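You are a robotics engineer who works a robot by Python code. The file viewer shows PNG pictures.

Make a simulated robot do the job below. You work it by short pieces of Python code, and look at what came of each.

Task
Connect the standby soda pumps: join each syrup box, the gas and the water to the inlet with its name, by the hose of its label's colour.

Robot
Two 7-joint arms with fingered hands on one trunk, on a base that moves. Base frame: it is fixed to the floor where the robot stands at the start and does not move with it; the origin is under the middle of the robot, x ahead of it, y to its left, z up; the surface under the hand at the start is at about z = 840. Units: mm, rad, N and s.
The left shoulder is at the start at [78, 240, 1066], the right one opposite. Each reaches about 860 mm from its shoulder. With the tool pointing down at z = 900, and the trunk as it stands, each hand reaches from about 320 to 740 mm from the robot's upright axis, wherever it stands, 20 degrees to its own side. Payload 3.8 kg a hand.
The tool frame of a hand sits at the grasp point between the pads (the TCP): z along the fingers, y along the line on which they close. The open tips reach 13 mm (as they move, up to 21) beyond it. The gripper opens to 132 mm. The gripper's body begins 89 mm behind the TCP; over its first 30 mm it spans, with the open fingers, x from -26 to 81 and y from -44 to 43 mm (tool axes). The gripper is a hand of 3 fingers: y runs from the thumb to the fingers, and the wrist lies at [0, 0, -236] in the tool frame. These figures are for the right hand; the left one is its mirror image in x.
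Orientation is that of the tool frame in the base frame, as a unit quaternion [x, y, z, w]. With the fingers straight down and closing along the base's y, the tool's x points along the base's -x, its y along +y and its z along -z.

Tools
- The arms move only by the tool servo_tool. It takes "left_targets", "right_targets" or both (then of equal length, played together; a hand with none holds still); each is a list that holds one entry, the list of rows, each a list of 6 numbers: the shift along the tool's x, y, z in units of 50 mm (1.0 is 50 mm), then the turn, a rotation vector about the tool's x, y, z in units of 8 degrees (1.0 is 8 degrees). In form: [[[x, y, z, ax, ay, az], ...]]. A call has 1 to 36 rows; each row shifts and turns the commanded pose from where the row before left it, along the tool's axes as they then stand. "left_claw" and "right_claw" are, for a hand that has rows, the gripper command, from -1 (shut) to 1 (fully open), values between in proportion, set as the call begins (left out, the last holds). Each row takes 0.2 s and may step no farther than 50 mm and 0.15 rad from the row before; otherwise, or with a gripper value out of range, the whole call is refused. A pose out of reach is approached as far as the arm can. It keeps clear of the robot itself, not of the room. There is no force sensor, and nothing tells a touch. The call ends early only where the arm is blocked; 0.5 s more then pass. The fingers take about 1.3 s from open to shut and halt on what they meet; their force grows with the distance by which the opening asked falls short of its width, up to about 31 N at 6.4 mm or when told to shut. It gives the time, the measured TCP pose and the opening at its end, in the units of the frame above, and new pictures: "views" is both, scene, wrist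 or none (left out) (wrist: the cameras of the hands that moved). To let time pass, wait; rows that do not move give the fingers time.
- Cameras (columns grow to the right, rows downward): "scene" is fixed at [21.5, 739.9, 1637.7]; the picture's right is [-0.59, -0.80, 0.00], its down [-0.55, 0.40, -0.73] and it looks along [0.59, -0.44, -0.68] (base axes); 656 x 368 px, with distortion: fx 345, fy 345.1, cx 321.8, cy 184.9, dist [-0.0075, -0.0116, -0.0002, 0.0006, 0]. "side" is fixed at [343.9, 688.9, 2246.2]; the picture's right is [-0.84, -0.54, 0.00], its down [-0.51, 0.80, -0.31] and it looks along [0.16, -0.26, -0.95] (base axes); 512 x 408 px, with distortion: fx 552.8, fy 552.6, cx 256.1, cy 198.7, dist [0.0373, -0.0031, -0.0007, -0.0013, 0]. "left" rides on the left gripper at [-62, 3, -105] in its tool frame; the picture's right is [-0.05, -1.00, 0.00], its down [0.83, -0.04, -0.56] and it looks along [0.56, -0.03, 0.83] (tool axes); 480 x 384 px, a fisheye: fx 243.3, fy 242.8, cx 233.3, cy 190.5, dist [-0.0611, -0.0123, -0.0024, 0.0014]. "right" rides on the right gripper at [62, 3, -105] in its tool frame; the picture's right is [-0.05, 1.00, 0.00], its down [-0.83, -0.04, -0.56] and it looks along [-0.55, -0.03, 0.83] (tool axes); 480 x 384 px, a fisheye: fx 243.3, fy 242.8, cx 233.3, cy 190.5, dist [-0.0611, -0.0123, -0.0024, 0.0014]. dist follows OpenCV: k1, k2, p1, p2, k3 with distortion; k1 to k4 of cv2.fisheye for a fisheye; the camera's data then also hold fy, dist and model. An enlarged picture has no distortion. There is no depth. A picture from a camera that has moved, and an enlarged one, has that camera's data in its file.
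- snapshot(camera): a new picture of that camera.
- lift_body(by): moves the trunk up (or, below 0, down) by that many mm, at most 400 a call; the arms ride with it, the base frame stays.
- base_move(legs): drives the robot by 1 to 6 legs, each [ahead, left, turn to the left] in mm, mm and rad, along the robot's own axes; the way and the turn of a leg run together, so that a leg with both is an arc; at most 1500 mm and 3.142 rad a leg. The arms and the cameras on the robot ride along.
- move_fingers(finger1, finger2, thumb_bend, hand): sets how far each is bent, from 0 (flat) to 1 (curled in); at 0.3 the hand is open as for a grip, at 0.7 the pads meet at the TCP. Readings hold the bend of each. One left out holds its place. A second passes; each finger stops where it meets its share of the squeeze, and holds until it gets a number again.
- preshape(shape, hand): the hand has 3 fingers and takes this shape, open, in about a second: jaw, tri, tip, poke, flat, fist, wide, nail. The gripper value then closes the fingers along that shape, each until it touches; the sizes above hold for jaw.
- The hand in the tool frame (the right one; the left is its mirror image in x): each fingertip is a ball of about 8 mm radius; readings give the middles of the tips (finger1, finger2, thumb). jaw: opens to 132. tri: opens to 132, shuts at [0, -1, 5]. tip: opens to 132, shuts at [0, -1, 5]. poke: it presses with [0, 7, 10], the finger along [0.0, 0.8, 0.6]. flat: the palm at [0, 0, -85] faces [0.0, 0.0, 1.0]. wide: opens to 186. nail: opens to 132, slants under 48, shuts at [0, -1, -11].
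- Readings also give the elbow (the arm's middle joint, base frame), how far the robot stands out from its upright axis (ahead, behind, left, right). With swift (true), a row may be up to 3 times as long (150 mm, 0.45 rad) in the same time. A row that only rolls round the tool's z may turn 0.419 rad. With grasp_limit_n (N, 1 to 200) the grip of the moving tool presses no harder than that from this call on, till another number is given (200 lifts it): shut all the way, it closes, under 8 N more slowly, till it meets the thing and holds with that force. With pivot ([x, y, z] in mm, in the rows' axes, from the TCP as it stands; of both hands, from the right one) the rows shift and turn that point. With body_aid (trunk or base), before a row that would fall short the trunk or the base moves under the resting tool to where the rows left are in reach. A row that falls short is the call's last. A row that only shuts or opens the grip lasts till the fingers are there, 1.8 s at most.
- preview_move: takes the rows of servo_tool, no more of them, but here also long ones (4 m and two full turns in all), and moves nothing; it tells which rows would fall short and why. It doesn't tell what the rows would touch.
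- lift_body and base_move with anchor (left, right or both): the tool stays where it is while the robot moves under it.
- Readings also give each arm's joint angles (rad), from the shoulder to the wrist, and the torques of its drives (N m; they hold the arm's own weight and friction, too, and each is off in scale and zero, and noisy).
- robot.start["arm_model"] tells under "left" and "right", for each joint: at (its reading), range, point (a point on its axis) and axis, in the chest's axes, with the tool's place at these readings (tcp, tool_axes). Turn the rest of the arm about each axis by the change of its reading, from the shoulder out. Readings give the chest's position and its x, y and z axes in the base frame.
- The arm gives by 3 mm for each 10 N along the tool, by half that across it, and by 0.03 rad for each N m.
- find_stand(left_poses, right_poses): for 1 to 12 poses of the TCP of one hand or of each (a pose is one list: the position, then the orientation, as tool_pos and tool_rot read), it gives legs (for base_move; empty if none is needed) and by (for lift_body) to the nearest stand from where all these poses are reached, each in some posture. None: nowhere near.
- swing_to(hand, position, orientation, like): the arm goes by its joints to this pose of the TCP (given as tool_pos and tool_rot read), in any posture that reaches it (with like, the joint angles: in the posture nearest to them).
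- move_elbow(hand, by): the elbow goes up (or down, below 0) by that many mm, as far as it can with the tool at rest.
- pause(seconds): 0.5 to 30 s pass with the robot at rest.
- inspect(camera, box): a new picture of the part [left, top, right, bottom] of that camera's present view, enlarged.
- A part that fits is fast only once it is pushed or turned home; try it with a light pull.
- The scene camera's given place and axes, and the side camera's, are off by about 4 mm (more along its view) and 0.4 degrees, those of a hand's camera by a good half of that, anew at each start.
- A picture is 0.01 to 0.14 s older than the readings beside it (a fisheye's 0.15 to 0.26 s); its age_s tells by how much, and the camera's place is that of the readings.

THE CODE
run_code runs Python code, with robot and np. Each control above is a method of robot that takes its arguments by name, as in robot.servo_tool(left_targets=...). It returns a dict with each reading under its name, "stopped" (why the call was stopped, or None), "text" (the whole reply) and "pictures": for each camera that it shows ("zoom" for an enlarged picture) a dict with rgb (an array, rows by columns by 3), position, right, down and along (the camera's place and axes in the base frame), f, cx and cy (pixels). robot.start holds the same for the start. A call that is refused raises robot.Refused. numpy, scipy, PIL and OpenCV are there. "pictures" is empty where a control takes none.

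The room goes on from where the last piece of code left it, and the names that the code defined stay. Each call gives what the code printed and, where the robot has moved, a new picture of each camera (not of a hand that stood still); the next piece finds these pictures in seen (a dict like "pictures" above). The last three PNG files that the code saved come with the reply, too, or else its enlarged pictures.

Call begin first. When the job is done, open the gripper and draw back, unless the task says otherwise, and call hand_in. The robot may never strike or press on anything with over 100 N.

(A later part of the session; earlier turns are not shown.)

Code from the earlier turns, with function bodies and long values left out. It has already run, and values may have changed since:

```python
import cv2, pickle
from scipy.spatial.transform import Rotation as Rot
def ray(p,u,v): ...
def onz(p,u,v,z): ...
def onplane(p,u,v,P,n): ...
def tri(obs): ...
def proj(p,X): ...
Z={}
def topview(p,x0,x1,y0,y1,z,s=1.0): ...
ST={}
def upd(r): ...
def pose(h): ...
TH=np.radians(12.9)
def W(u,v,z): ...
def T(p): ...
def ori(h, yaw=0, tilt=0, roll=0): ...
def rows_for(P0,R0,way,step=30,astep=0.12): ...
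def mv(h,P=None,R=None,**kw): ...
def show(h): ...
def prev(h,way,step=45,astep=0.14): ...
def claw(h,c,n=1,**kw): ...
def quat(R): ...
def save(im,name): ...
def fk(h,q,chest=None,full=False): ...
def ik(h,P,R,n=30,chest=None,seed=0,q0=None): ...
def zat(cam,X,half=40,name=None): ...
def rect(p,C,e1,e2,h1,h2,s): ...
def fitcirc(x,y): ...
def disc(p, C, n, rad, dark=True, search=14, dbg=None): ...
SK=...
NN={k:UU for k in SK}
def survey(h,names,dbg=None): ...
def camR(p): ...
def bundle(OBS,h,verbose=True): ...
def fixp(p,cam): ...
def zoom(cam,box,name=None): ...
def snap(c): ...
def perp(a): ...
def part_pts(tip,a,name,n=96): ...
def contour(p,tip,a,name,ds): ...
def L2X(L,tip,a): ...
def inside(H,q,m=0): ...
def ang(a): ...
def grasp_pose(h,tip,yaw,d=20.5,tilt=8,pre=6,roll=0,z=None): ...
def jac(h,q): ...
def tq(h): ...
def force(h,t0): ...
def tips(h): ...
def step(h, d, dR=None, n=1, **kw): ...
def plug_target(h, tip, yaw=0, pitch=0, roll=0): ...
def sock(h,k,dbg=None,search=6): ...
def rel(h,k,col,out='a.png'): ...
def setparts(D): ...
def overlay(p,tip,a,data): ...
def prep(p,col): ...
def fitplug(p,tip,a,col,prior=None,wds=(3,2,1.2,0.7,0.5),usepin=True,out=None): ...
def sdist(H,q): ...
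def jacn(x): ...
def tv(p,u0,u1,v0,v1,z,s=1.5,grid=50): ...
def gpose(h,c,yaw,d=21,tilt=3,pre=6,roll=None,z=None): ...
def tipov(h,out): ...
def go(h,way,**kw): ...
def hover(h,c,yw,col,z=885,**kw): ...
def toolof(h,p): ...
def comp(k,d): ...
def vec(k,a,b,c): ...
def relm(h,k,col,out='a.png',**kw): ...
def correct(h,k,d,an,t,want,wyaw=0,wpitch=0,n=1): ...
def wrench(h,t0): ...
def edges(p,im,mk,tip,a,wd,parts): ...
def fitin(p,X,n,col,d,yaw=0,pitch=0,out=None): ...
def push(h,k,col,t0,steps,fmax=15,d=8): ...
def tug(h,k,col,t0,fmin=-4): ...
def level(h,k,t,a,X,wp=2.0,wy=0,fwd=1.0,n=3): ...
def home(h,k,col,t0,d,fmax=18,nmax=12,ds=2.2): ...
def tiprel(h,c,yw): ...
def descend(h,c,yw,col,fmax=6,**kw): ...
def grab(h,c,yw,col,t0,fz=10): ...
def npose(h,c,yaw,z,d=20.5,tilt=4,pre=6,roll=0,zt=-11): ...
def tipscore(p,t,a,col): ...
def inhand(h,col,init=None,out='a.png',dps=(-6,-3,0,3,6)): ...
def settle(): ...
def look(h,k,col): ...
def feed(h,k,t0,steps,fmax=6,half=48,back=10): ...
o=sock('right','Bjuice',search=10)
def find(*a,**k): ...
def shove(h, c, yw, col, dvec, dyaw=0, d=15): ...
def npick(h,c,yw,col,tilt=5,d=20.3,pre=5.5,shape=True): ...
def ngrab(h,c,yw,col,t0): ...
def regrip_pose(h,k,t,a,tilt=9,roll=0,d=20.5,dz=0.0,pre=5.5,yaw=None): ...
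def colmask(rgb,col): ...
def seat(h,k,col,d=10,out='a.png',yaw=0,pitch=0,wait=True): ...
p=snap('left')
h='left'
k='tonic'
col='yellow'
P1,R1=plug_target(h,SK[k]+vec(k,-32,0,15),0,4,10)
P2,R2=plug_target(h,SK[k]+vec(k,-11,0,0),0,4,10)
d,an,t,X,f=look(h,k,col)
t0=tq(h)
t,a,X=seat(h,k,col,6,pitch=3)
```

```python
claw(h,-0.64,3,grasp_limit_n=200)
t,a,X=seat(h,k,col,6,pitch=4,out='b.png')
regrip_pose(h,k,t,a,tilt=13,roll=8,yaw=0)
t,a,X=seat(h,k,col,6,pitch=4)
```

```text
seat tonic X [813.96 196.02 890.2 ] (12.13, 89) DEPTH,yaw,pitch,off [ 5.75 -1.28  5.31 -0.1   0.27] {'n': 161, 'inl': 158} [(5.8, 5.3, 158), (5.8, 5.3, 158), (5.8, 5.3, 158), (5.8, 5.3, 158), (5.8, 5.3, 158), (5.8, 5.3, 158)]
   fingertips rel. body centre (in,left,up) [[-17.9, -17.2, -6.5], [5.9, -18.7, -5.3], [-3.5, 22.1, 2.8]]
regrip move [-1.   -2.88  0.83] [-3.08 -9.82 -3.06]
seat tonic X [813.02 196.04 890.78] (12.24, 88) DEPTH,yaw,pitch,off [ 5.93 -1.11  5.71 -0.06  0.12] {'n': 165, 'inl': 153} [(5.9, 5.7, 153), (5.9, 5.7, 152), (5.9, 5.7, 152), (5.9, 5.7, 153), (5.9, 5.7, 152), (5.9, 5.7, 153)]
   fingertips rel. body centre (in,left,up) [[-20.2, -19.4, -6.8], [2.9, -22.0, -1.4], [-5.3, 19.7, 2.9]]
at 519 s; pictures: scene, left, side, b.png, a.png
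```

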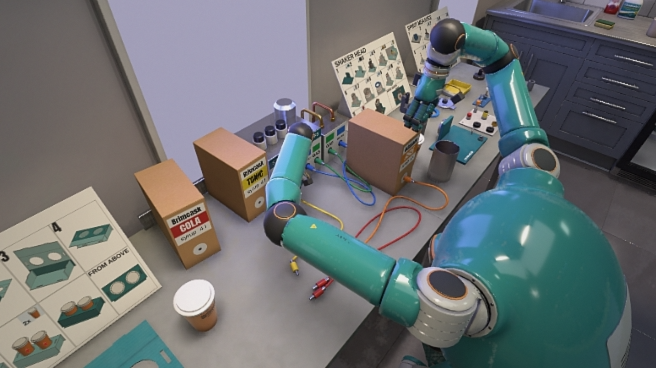

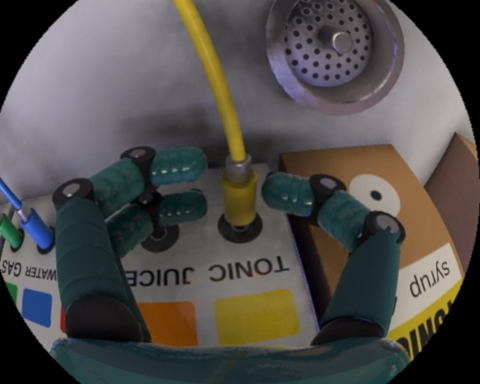

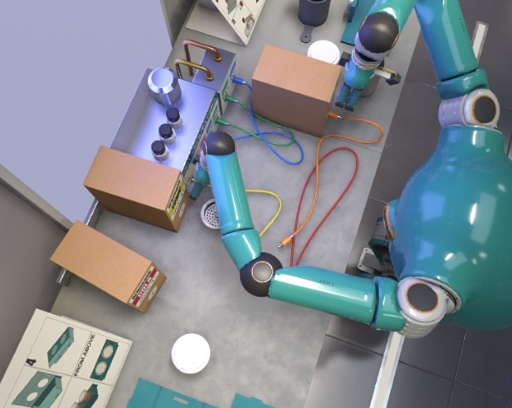

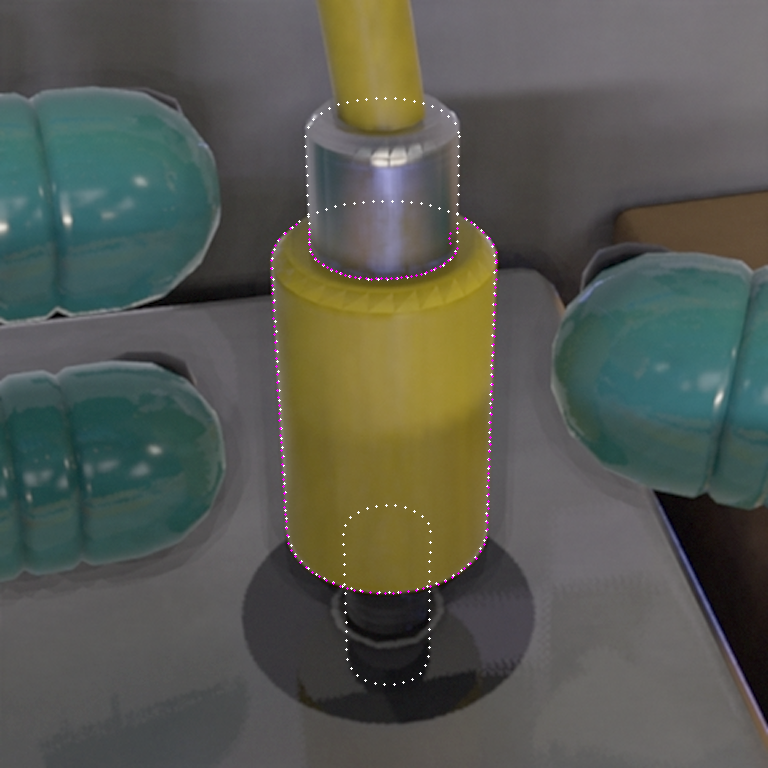

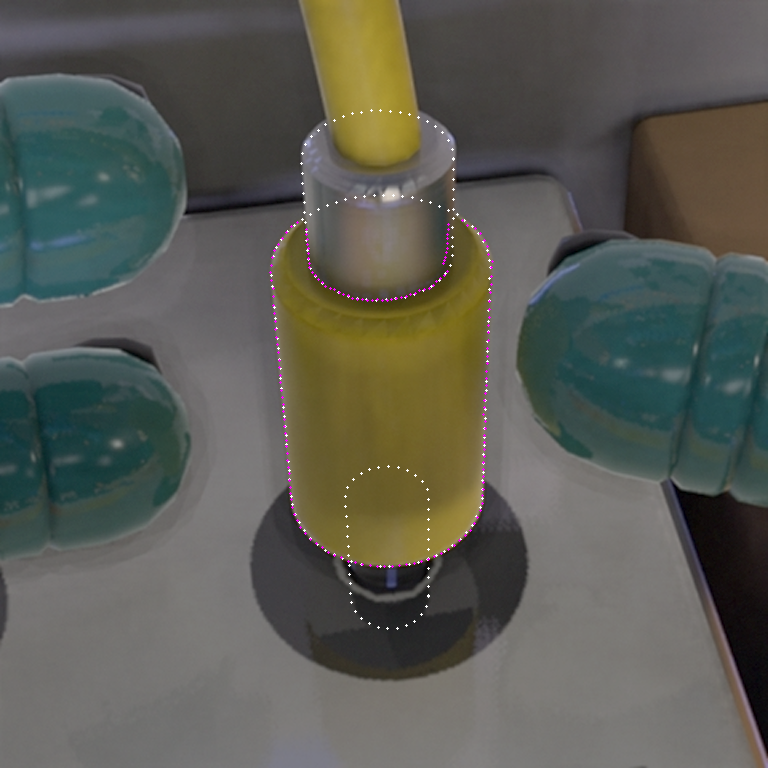

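```python
t0=tq(h); claw(h,-1,3,grasp_limit_n=200); print(ST['left_gripper_width'],comp(k,W(*force(h,t0))))
t,a,X=seat(h,k,col,6,pitch=4,out='b.png')
level(h,k,t,a,X,wp=2.0,fwd=1.0); print(comp(k,W(*force(h,t0))))
t,a,X=home(h,k,col,t0,13,fmax=17,nmax=10)
```

```text
6.9 [ 0.49  0.57 -0.38]
seat tonic X [813.18 196.11 890.59] (12.23, 76) DEPTH,yaw,pitch,off [ 6.16 -1.55  5.24  0.04  0.04] {'n': 110, 'inl': 85} [(6.2, 5.2, 87), (6.2, 5.3, 87), (6.2, 5.2, 85), (6.2, 5.2, 85), (6.2, 5.2, 87), (6.2, 5.2, 84)]
   fingertips rel. body centre (in,left,up) [[-19.9, -8.8, -4.1], [3.7, -12.4, 0.9], [-5.6, 14.5, 3.5]]
level [ 0.3  -0.69  1.45] [-1.55  5.24]
[ 1.44 -0.69 -0.73]
[789.63 195.76 879.5 ] F [ 2.8  -0.81  0.53] w 6.3
[789.46 195.9  878.8 ] F [ 4.88 -0.38  0.15] w 6.3
[789.75 195.83 880.8 ] F [ 6.94 -0.69 -0.26] w 6.3
[792.95 195.92 878.7 ] F [ 9.18 -0.39 -0.38] w 6.3
[794.77 195.81 880.6 ] F [ 6.55 -1.01  0.64] w 6.3
[795.09 195.84 880.5 ] F [ 8.44 -0.61 -0.26] w 6.4
[795.28 195.79 880.6 ] F [12.08 -1.95  1.36] w 6.4
[796.62 195.8  879.7 ] F [14.04 -1.64  1.78] w 6.4
[796.81 195.75 879.5 ] F [16.42 -2.09  0.6 ] w 6.9
[796.91 195.73 879.6 ] F [17.56 -1.06  2.37] w 6.9
seat tonic X [812.17 195.91 890.24] (12.36, 53) DEPTH,yaw,pitch,off [14.28  0.41  1.2  -0.18  0.07] {'n': 115, 'inl': 97} [(14.3, 1.2, 97), (14.3, 1.2, 97), (14.3, 1.2, 97), (14.3, 1.2, 97), (14.3, 1.2, 97), (14.3, 1.2, 97)]
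   fingertips rel. body centre (in,left,up) [[-18.6, -9.2, -3.4], [5.7, -11.9, 0.5], [-5.4, 14.1, 3.6]]
at 527 s; pictures: scene, left, side, b.png, a.png
```

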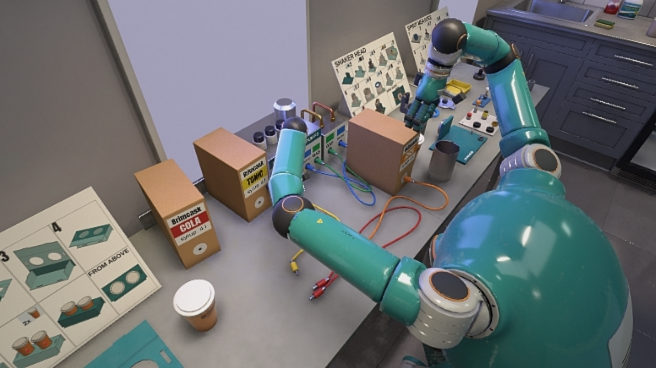

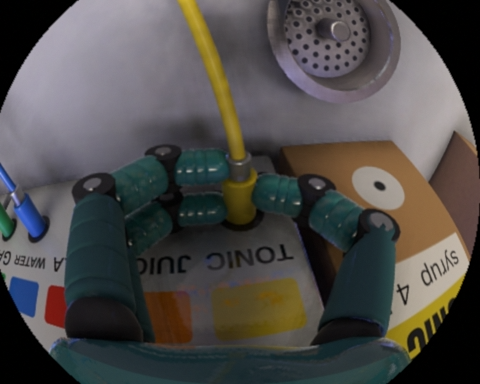

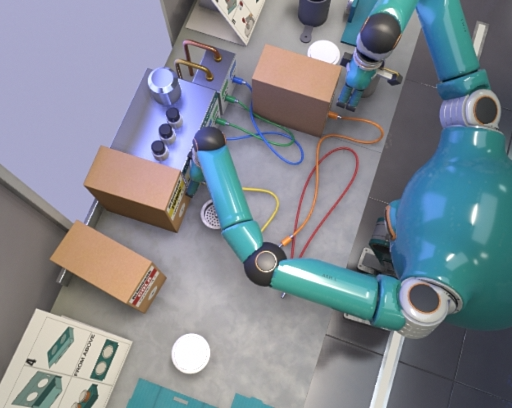

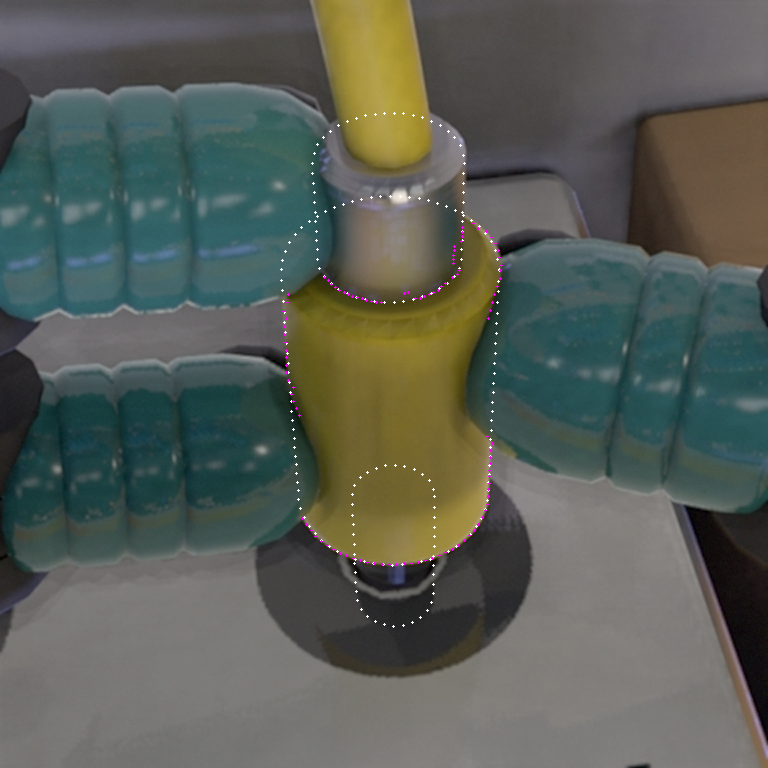

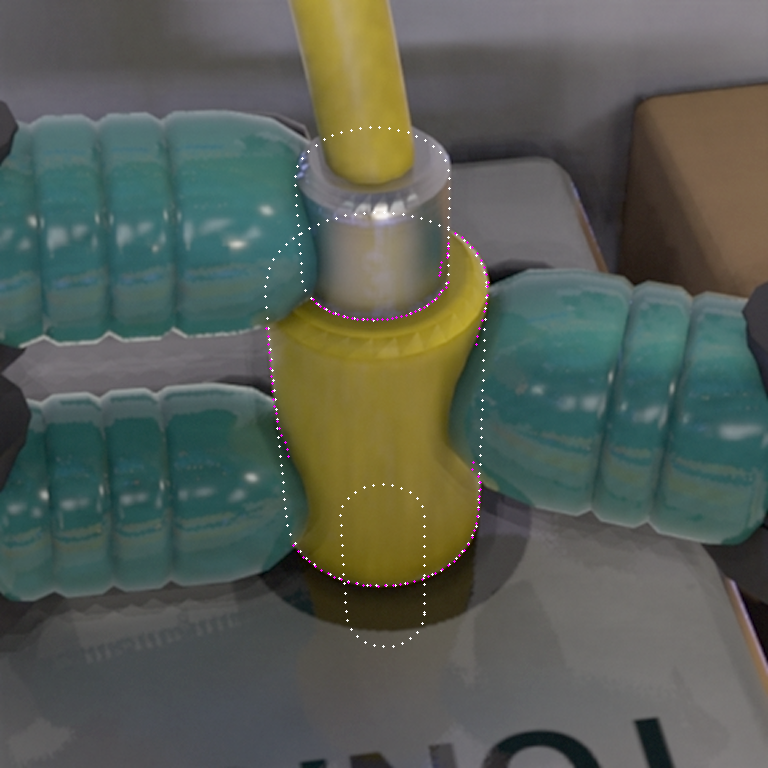

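```python
tug(h,k,col,t0)
step(h,vec(k,-8,0,40),n=2)
t,a,X=seat(h,k,col,13)
```

```text
tug [796.74 195.87 879.7 ] [13.48 -0.7   1.78]
  tug [796.44 195.94 879.7 ] [8.58 0.46 1.22]
  tug [796.25 195.98 879.8 ] [4.63 0.5  0.88]
  tug [795.28 195.79 879.6 ] [2.   0.96 0.77]
  tug [795.11 195.94 879.7 ] [-1.18  1.34  0.49]
  tug [795.01 195.96 879.7 ] [-2.67  1.37  0.01]
  tug [794.84 196.1  879.7 ] [-4.61  1.32 -0.39]
seat tonic X [812.5  195.43 891.87] (12.32, 56) DEPTH,yaw,pitch,off [14.24 -0.47  1.23 -0.06  0.05] {'n': 114, 'inl': 99} [(14.2, 1.2, 100), (14.2, 1.2, 100), (14.2, 1.2, 99), (14.2, 1.2, 100), (14.2, 1.2, 100), (14.2, 1.2, 99)]
   fingertips rel. body centre (in,left,up) [[-20.0, -9.0, -3.0], [3.8, -12.0, 0.2], [-6.5, 13.6, 3.2]]
seat tonic X [813.27 196.26 889.53] (12.22, 89) DEPTH,yaw,pitch,off [14.03 -0.95  1.92 -0.01  0.18] {'n': 163, 'inl': 159} [(14.0, 1.9, 159), (14.0, 1.9, 159), (14.0, 1.9, 159), (14.0, 1.9, 159), (14.0, 1.9, 159), (14.0, 1.9, 159)]
   fingertips rel. body centre (in,left,up) [[-30.8, -20.0, 35.6], [-6.3, -22.7, 39.6], [-15.0, 19.5, 43.6]]
at 534 s; pictures: scene, left, side, b.png, a.png
```

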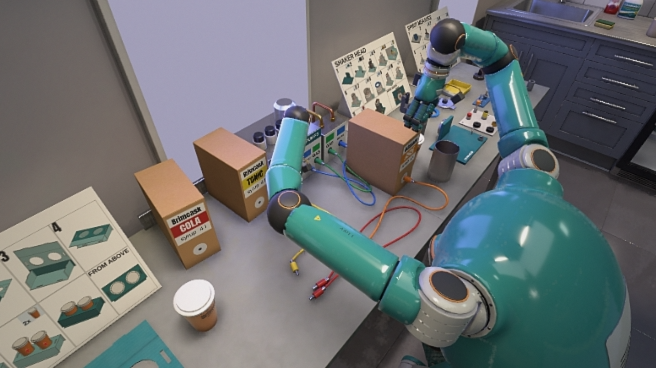

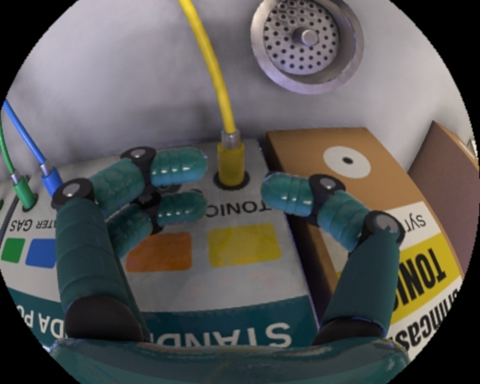

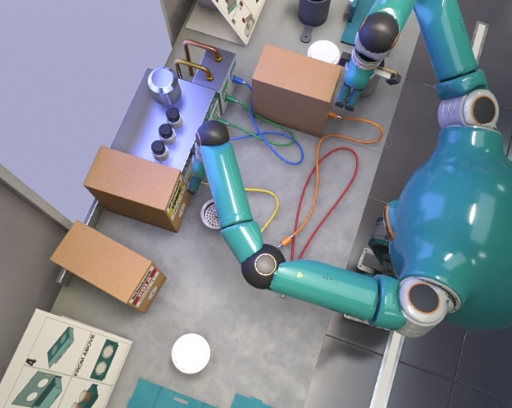

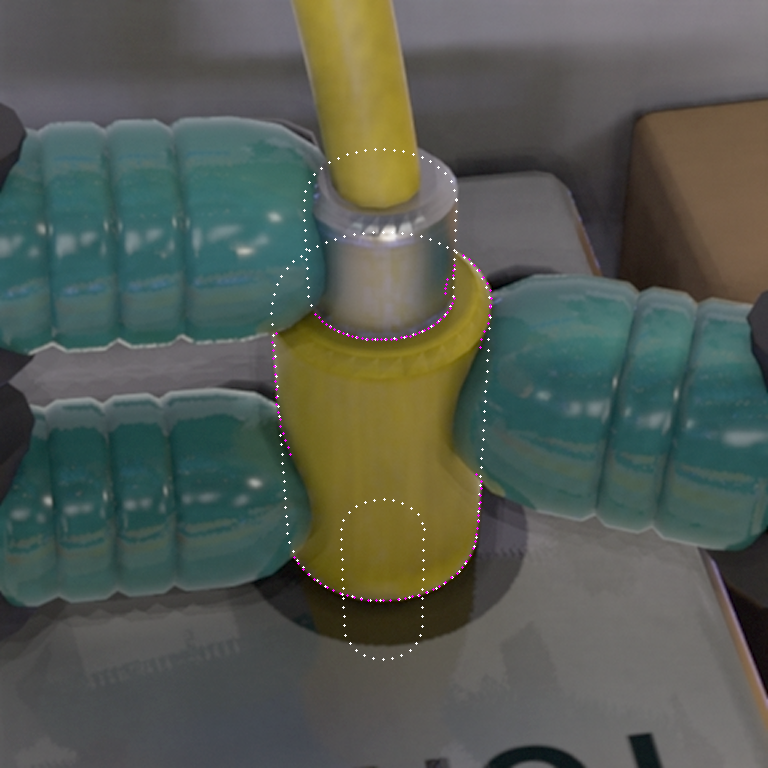

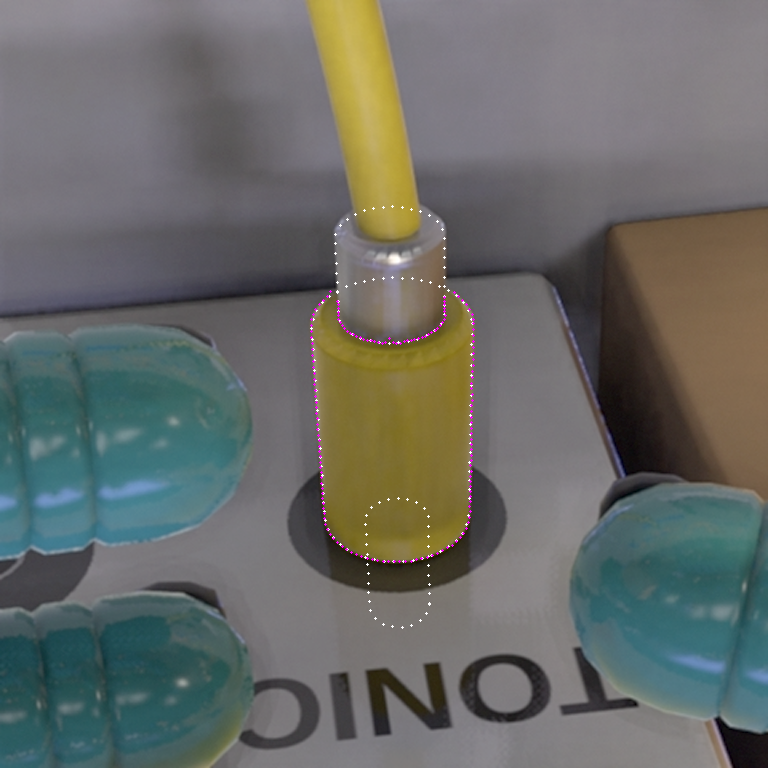

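```python
mv(h,W(750,225,945),ori(h,0,10,0),step=20,quiet=True); mv(h,W(752,284,925),ori(h,0,10,0),step=20)
settle(); o=sock(h,'Btonic',dbg='a.png',search=8); print(T(o[0]),o[1]['r'],o[1]['n']); 
p=snap(h); Z['tb']=p; save(cv2.resize(p['rgb'],None,fx=2.5,fy=2.5,interpolation=cv2.INTER_CUBIC),'b.png')
```

```text
left uvz [749.04 283.23 924.5 ] zaxis [ 0.17 -0.   -0.99] w 23.4 q [ 1.93  0.99 -1.13  1.5   1.5  -1.62 -0.62] elb [ 519.79  508.28 1108.9 ]
Traceback (most recent call last):
  File "code120", line 2, in <module>
    settle(); o=sock(h,'Btonic',dbg='a.png',search=8); print(T(o[0]),o[1]['r'],o[1]['n']);
                ~~~~^^^^^^^^^^^^^^^^^^^^^^^^^^^^^^^^^
  File "code20", line 6, in sock
    f=disc(p,SK[k],NN[k],rad,k[0]!='B',search=search,dbg=dbg)
  File "code11", line 43, in disc
    dbg.append(cv2.resize(im,(240,240)))
    ^^^^^^^^^^
AttributeError: 'str' object has no attribute 'append'
at 537 s; pictures: scene, left, side, 1416_zoom.png
```

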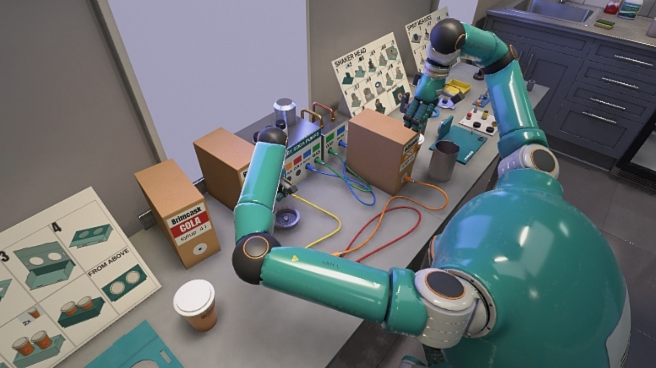

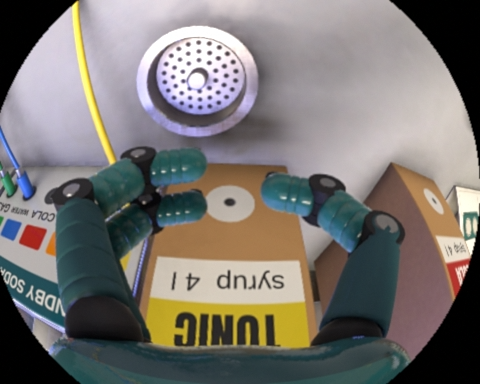

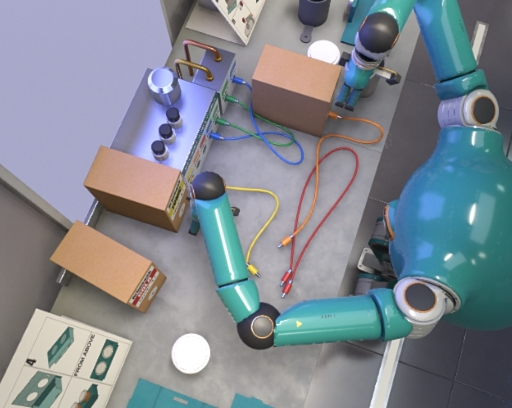

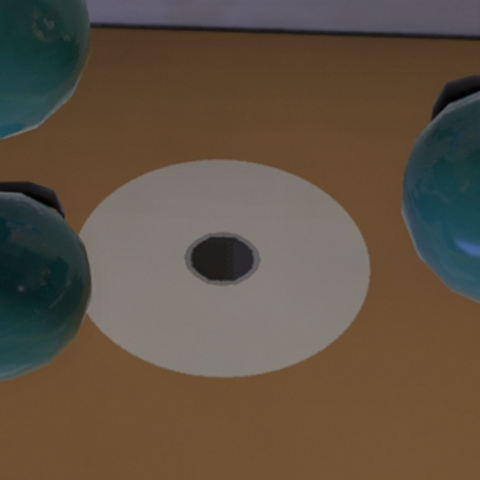

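```python
o=sock(h,'Btonic',search=8); print(T(o[0]),o[1]['r'],o[1]['n']); SK['Btonic']=o[0]
p=snap(h); Z['tb']=p; save(tv(p,740,860,210,360,842,5,grid=25),'a.png')
mv(h,W(720,400,950),ori(h,-5,10,0),step=25,quiet=True); mv(h,W(735,510,935),ori(h,-11,10,0),step=25); settle()
p=snap(h); Z['cb']=p; save(tv(p,730,850,430,580,842,5,grid=25),'b.png')
```

```text
[808.1  282.62 890.46] 19.000531571349185 88
left uvz [734.71 511.38 933.9 ] zaxis [ 0.18 -0.04 -0.98] w 23.4 q [ 1.71  1.44 -1.01  1.48  1.62 -1.55 -1.3 ] elb [ 416.5   624.37 1119.3 ]
at 541 s; pictures: scene, left, side, a.png, b.png
```

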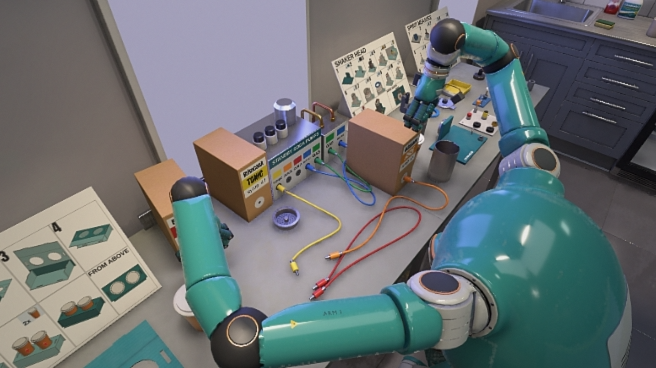

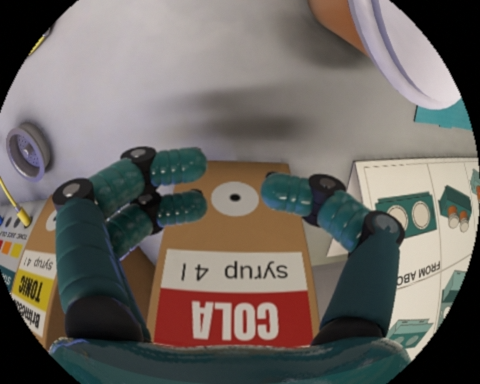

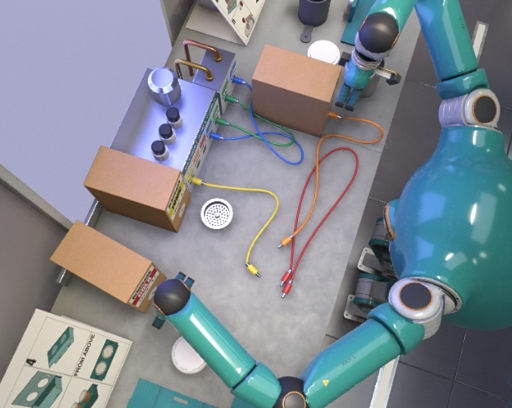

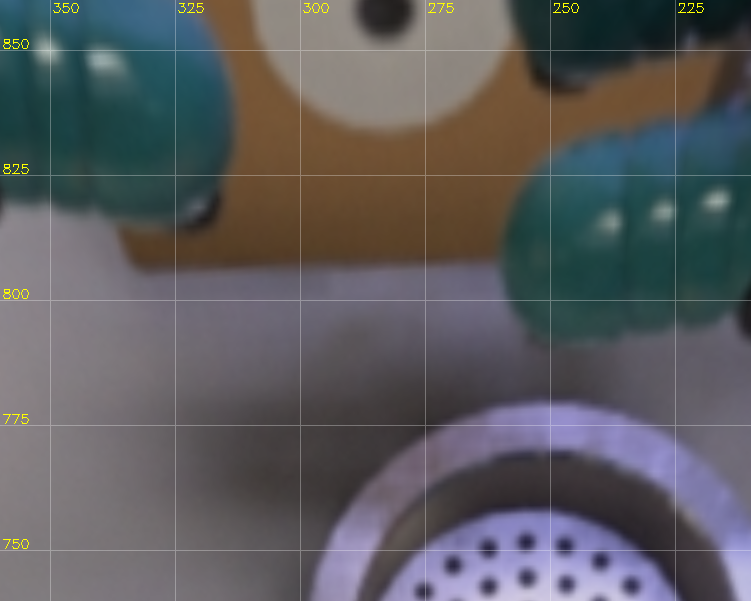

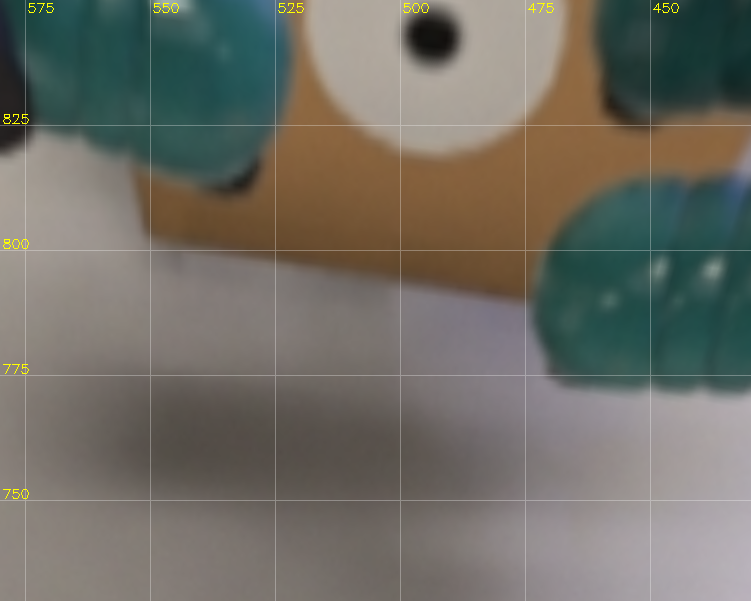

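```python
NN['Btonic']=Rot.from_euler('z',TH+np.radians(1.0)).apply([1,0,0]); NN['Bcola']=Rot.from_euler('z',TH+np.radians(-9.2)).apply([1,0,0])
SK['Bcola']=W(794.5,501,890)
for i in range(2):
    o=sock(h,'Bcola',search=8 if i==0 else 4); print(T(o[0]),o[1]['r'],o[1]['n']); SK['Bcola']=o[0]
print({k:v for k,v in o[1].items() if k!='X'})
z=zat(h,W(795,500,870),110); save(z['rgb'],'b.png')
zs=robot.inspect(camera='side',box=[170,150,350,310])['pictures']['zoom']; zs=fixp(zs,'side')
save(tv(zs,400,850,100,520,850,2),'a.png')
```

```text
[795.49 500.43 889.73] 19.152850125461757 120
[795.5  500.43 889.73] 19.297882244027075 120
{'r': np.float64(19.297882244027075), 'n': 120, 'pts': array([[664.93, 646.19, 889.75],
       [664.93, 646.16, 888.74],
       [664.93, 646.29, 887.74],
       [664.92, 646.32, 886.72],
       [664.91, 646.56, 885.74],
       [664.89, 646.79, 884.75],
       [664.88, 647.08, 883.79],
       [664.85, 647.42, 882.83],
       [664.83, 647.8 , 881.9 ],
       [664.8 , 648.24, 880.99],
       [664.77, 648.67, 880.07],
       [664.74, 649.2 , 879.21],
       [664.7 , 649.77, 878.38],
       [664.66, 650.39, 877.57],
       [664.62, 651.05, 876.8 ],
       [664.57, 651.74, 876.07],
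       [664.53, 652.48, 875.37],
       [664.48, 653.24, 874.71],
       [664.42, 654.05, 874.1 ],
       [664.37, 654.85, 873.48],
       [664.32, 655.72, 872.95],
       [664.26, 656.63, 872.51],
       [664.2 , 657.54, 872.07],
       [664.14, 658.46, 871.64],
       [664.08, 659.43, 871.35],
       [664.01, 660.4 , 871.06],
       [663.95, 661.38, 870.82],
       [663.89, 662.37, 870.59],
       [663.82, 663.38, 870.51],
       [663.76, 664.38, 870.38],
       [663.69, 665.4 , 870.4 ],
       [663.63, 666.41, 870.38],
       [663.56, 667.41, 870.56],
       [663.5 , 668.42, 870.64],
       [663.43, 669.4 , 870.87],
       [663.37, 670.38, 871.11],
       [663.31, 671.35, 871.39],
       [663.24, 672.3 , 871.73],
       [663.18, 673.23, 872.12],
       [663.13, 674.12, 872.6 ],
       [663.07, 675.  , 873.08],
       [663.01, 675.89, 873.56],
       [662.96, 676.69, 874.18],
       [662.91, 677.45, 874.83],
       [662.86, 678.25, 875.44],
       [662.81, 678.94, 876.17],
       [662.77, 679.67, 876.87],
       [662.73, 680.29, 877.67],
       [662.69, 680.9 , 878.46],
       [662.65, 681.51, 879.27],
       [662.62, 681.99, 880.15],
       [662.59, 682.47, 881.03],
       [662.56, 682.9 , 881.94],
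       [662.53, 683.28, 882.87],
       [662.51, 683.67, 883.8 ],
       [662.49, 683.95, 884.77],
       [662.48, 684.19, 885.75],
       [662.46, 684.37, 886.74],
       [662.46, 684.45, 887.74],
       [662.45, 684.63, 888.74],
       [662.45, 684.61, 889.75],
       [662.45, 684.63, 890.76],
       [662.46, 684.5 , 891.76],
       [662.46, 684.42, 892.77],
       [662.47, 684.24, 893.76],
       [662.49, 684.  , 894.75],
       [662.51, 683.71, 895.71],
       [662.53, 683.38, 896.67],
       [662.55, 683.04, 897.62],
       [662.58, 682.56, 898.51],
       [662.61, 682.12, 899.42],
       [662.64, 681.59, 900.29],
       [662.68, 681.02, 901.12],
       [662.72, 680.4 , 901.93],
       [662.76, 679.75, 902.7 ],
       [662.81, 679.05, 903.43],
       [662.86, 678.32, 904.13],
       [662.91, 677.52, 904.75],
       [662.96, 676.75, 905.4 ],
       [663.01, 675.94, 906.02],
       [663.07, 675.05, 906.51],
       [663.12, 674.16, 906.99],
       [663.18, 673.25, 907.43],
       [663.24, 672.33, 907.86],
       [663.3 , 671.36, 908.15],
       [663.37, 670.39, 908.44],
       [663.43, 669.41, 908.68],
       [663.49, 668.42, 908.91],
       [663.56, 667.41, 908.94],
       [663.63, 666.41, 909.07],
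       [663.69, 665.4 , 909.1 ],
       [663.76, 664.39, 909.07],
       [663.82, 663.38, 908.94],
       [663.89, 662.38, 908.86],
       [663.95, 661.39, 908.63],
       [664.01, 660.41, 908.39],
       [664.08, 659.44, 908.11],
       [664.14, 658.49, 907.77],
       [664.2 , 657.58, 907.34],
       [664.25, 656.68, 906.9 ],
       [664.31, 655.79, 906.42],
       [664.37, 654.91, 905.94],
       [664.42, 654.11, 905.32],
       [664.47, 653.34, 904.67],
       [664.52, 652.54, 904.06],
       [664.57, 651.85, 903.33],
       [664.61, 651.12, 902.63],
       [664.65, 650.51, 901.83],
       [664.69, 649.9 , 901.04],
       [664.73, 649.29, 900.23],
       [664.77, 648.76, 899.37],
       [664.79, 648.32, 898.47],
       [664.83, 647.85, 897.58],
       [664.85, 647.51, 896.63],
       [664.87, 647.17, 895.68],
       [664.89, 646.84, 894.73],
       [664.91, 646.61, 893.75],
       [664.92, 646.42, 892.76],
       [664.92, 646.34, 891.76],
       [664.93, 646.16, 890.76]])}
at 541 s; pictures: b.png, a.png
```

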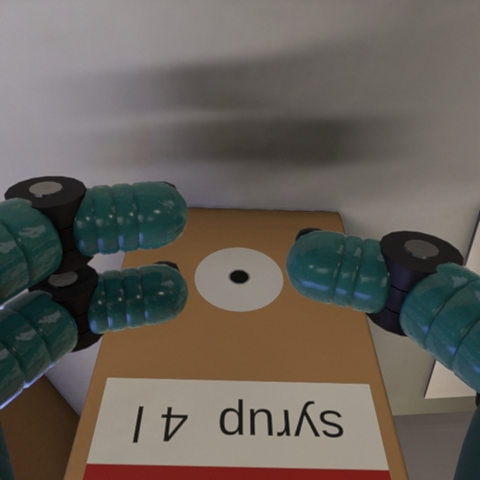

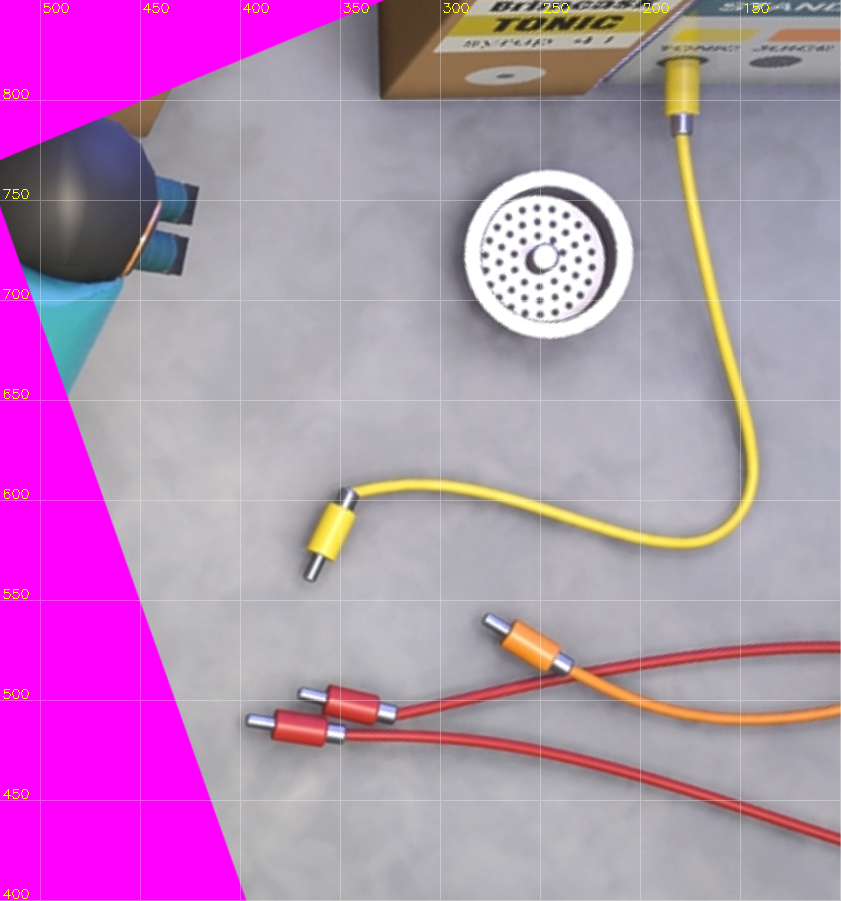

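```python
go(h,[(W(690,450,945),ori(h,10,8,0)),(W(610,375,930),ori(h,90,5,0)),(W(594,356,900),ori(h,150,5,0))],step=25,astep=0.14)
c,yw=find(h,W(589,358,850),156,'yellow',half=48,z=849.5); yw%=360
c,yw,t0=npick(h,c,yw,'yellow',tilt=5,shape=False,d=19.3); yw%=360
```

```text
left uvz [593.98 356.49 902.1 ] zaxis [-0.08  0.04 -1.  ] w 23.4 q [ 1.86  1.33 -1.17  1.98  1.78 -1.69  2.14] elb [ 448.96  592.73 1119.2 ]
found yellow centre [586.95 361.82 849.5 ] fit z 850.0 yaw,pitch [154.21   1.05] {'n': 196, 'inl': 181, 'med': 0.034}
found yellow centre [587.46 362.45 849.5 ] fit z 849.4 yaw,pitch [154.26   0.41] {'n': 193, 'inl': 181, 'med': 0.029}
found yellow centre [587.98 362.38 849.5 ] fit z 849.1 yaw,pitch [154.37   0.58] {'n': 192, 'inl': 182, 'med': 0.025}
tips rel. body centre (along,left,up) [[-18.1, -21.9, 6.6], [5.3, -24.2, 8.3], [-2.5, 19.4, 9.2]]
down [592.78 358.41 836.2 ] [847.44 847.8  848.55] [ 0.18 -1.   -6.54]
found yellow centre [587.62 362.36 849.5 ] fit z 848.7 yaw,pitch [154.46   0.1 ] {'n': 190, 'inl': 187, 'med': 0.023}
tips rel. body centre (along,left,up) [[-20.7, -17.4, -2.0], [4.0, -20.6, -1.7], [-4.3, 23.0, -1.1]]
at 554 s; pictures: scene, left, side, a.png, c.png
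```

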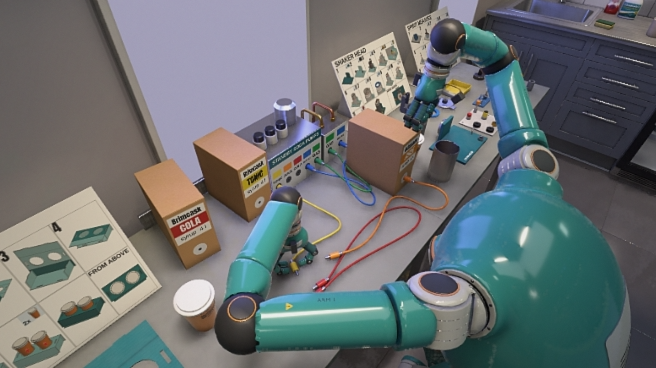

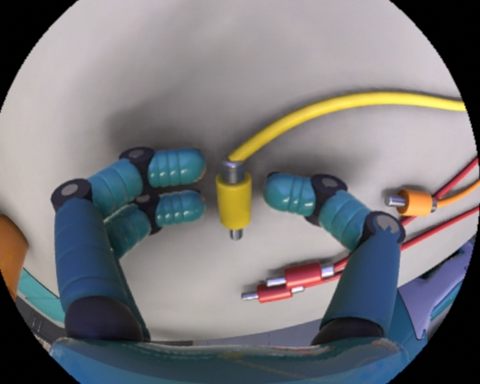

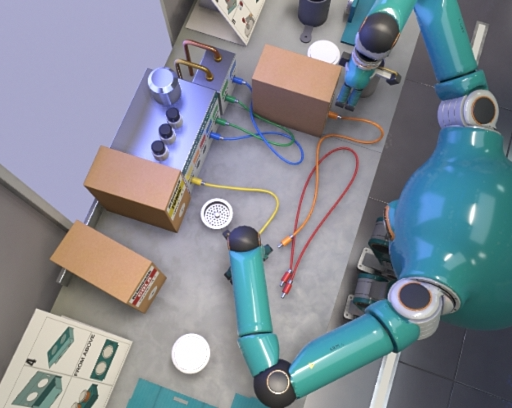

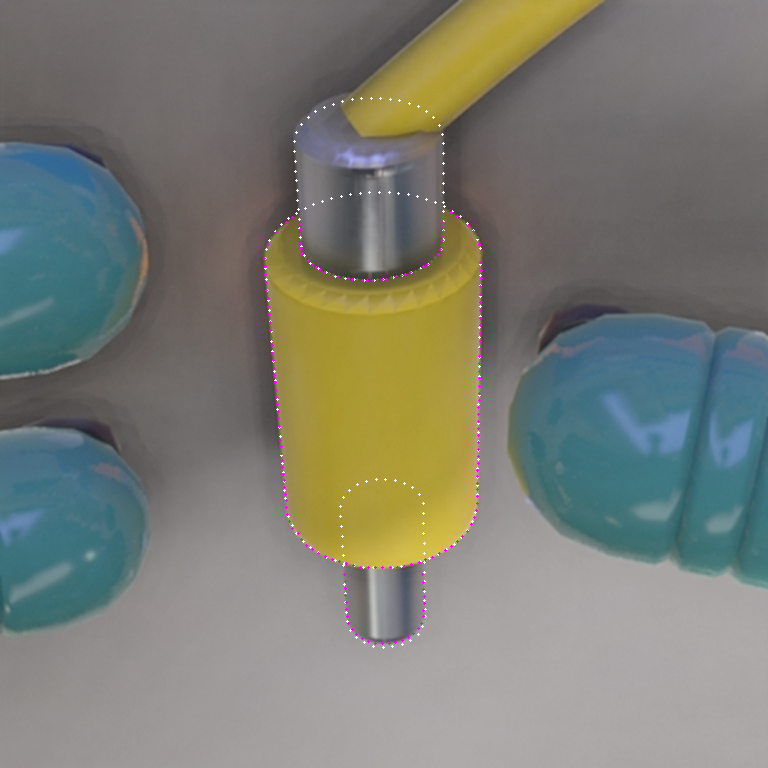

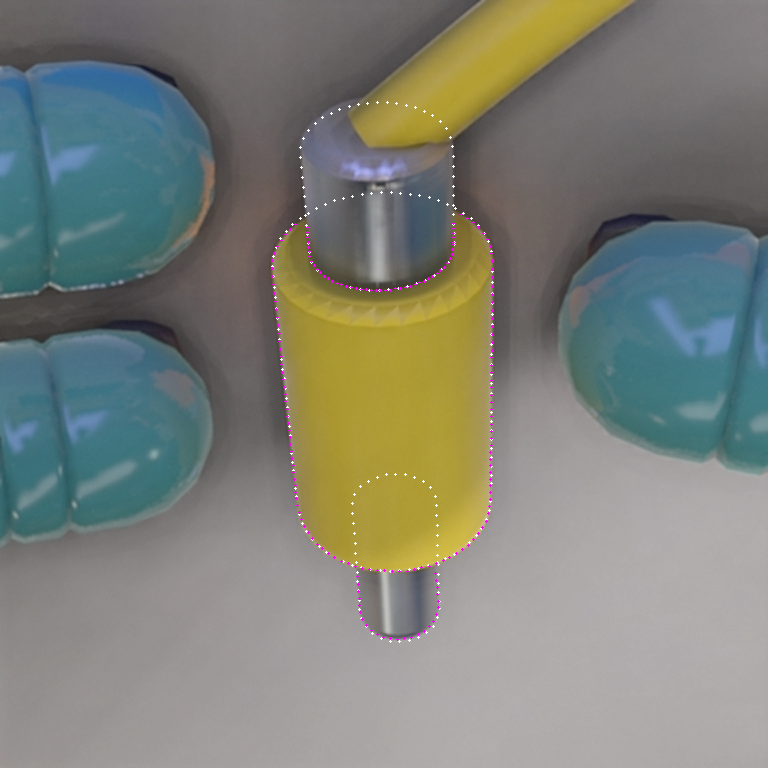

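```python
ngrab(h,c,yw,'yellow',t0)
```

```text
11.7 [[-12.0, 11.5, -12.9], [12.2, 11.8, -10.7], [0.0, -14.8, -12.6]] [-1.08 -0.97 -2.84]
tip tool [ 35.    -3.55 -10.32] yaw,pitch tool [-6.46  2.62] | world [562.58 373.51 871.32] [155.38   2.46] {'n': 171, 'inl': 134, 'med': 0.047} w 9.7 [(130, 2.7), (131, 2.5), (131, 2.5), (133, 2.4), (87, -3.5)]
[[-11.8, 12.2, -11.4], [12.2, 11.8, -10.7], [0.3, -14.7, -11.6]]
at 557 s; pictures: scene, left, side, a.png
```

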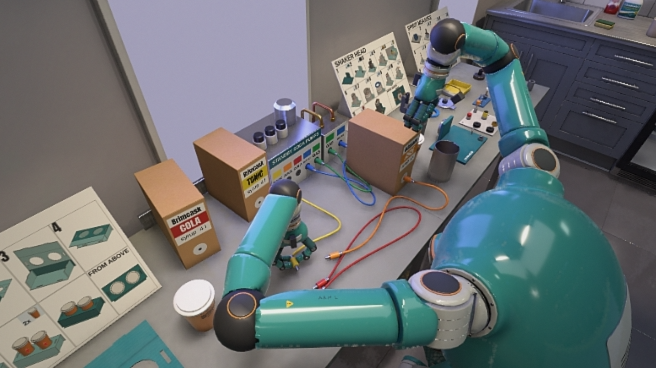

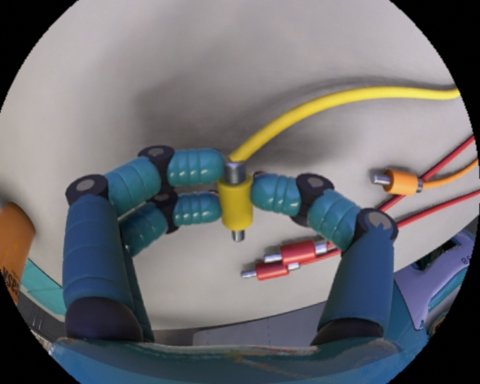

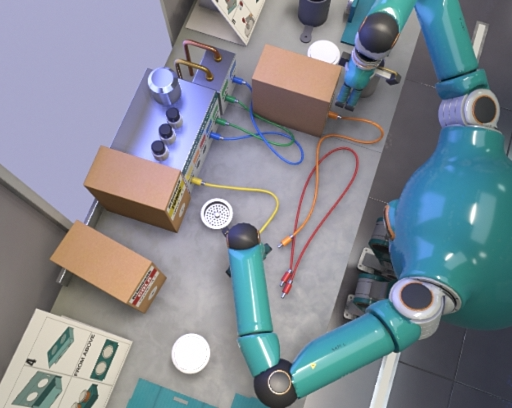

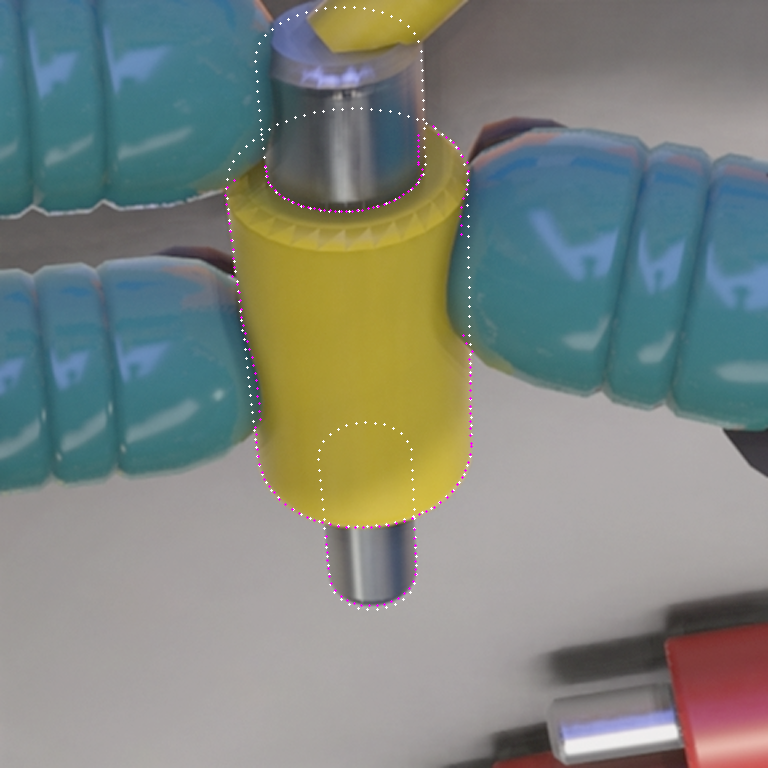

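```python
k='Btonic'
P1,R1=plug_target(h,SK[k]+vec(k,-35,3,25),1,4,0); P2,R2=plug_target(h,SK[k]+vec(k,-11,0,0),1,4,0)
go(h,[(W(600,365,900),ori(h,140,4,0)),(W(640,365,915),ori(h,90,3,0)),(W(690,335,920),ori(h,35,3,0)),(P1,R1)],step=15,astep=0.09)
settle(); inhand(h,col)
P2,R2=plug_target(h,SK[k]+vec(k,-11,0,0),1,4,0); mv(h,P2,R2,step=10)
d,an,t,X,f=look(h,k,col)
```

```text
left uvz [739.88 283.58 902.1 ] zaxis [ 0.12  0.   -0.99] w 9.6 q [ 1.91  0.98 -1.16  1.5   1.52 -1.61 -0.72] elb [ 519.44  508.98 1101.2 ]
tip tool [35.68 -3.63 -9.61] yaw,pitch tool [-6.27  2.44] | world [774.79 284.53 915.84] [0.87 4.61] {'n': 163, 'inl': 125, 'med': 0.045} w 9.6 [(125, 4.8), (126, 4.6), (124, 4.5), (124, 4.4), (71, -2.0)]
left uvz [764.47 284.31 876.9 ] zaxis [ 0.11  0.01 -0.99] w 9.6 q [ 1.89  0.92 -1.18  1.38  1.48 -1.58 -0.79] elb [ 524.52  496.22 1086.5 ]
tip tool [ 34.88  -3.72 -10.15] yaw,pitch tool [-6.47  3.18] | world [796.92 284.37 890.06] [0.95 3.08] {'n': 160, 'inl': 122, 'med': 0.034} w 9.6 [(112, 3.8), (126, 3.1), (128, 3.1), (127, 3.0), (97, 1.2)]
  socket Btonic [806.56 283.32 890.48] r 19.56 n 104 | tip-socket [-9.62  1.21 -0.43] yaw,pitch [-0.05  3.08]
at 567 s; pictures: scene, left, side, b.png, a.png
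```

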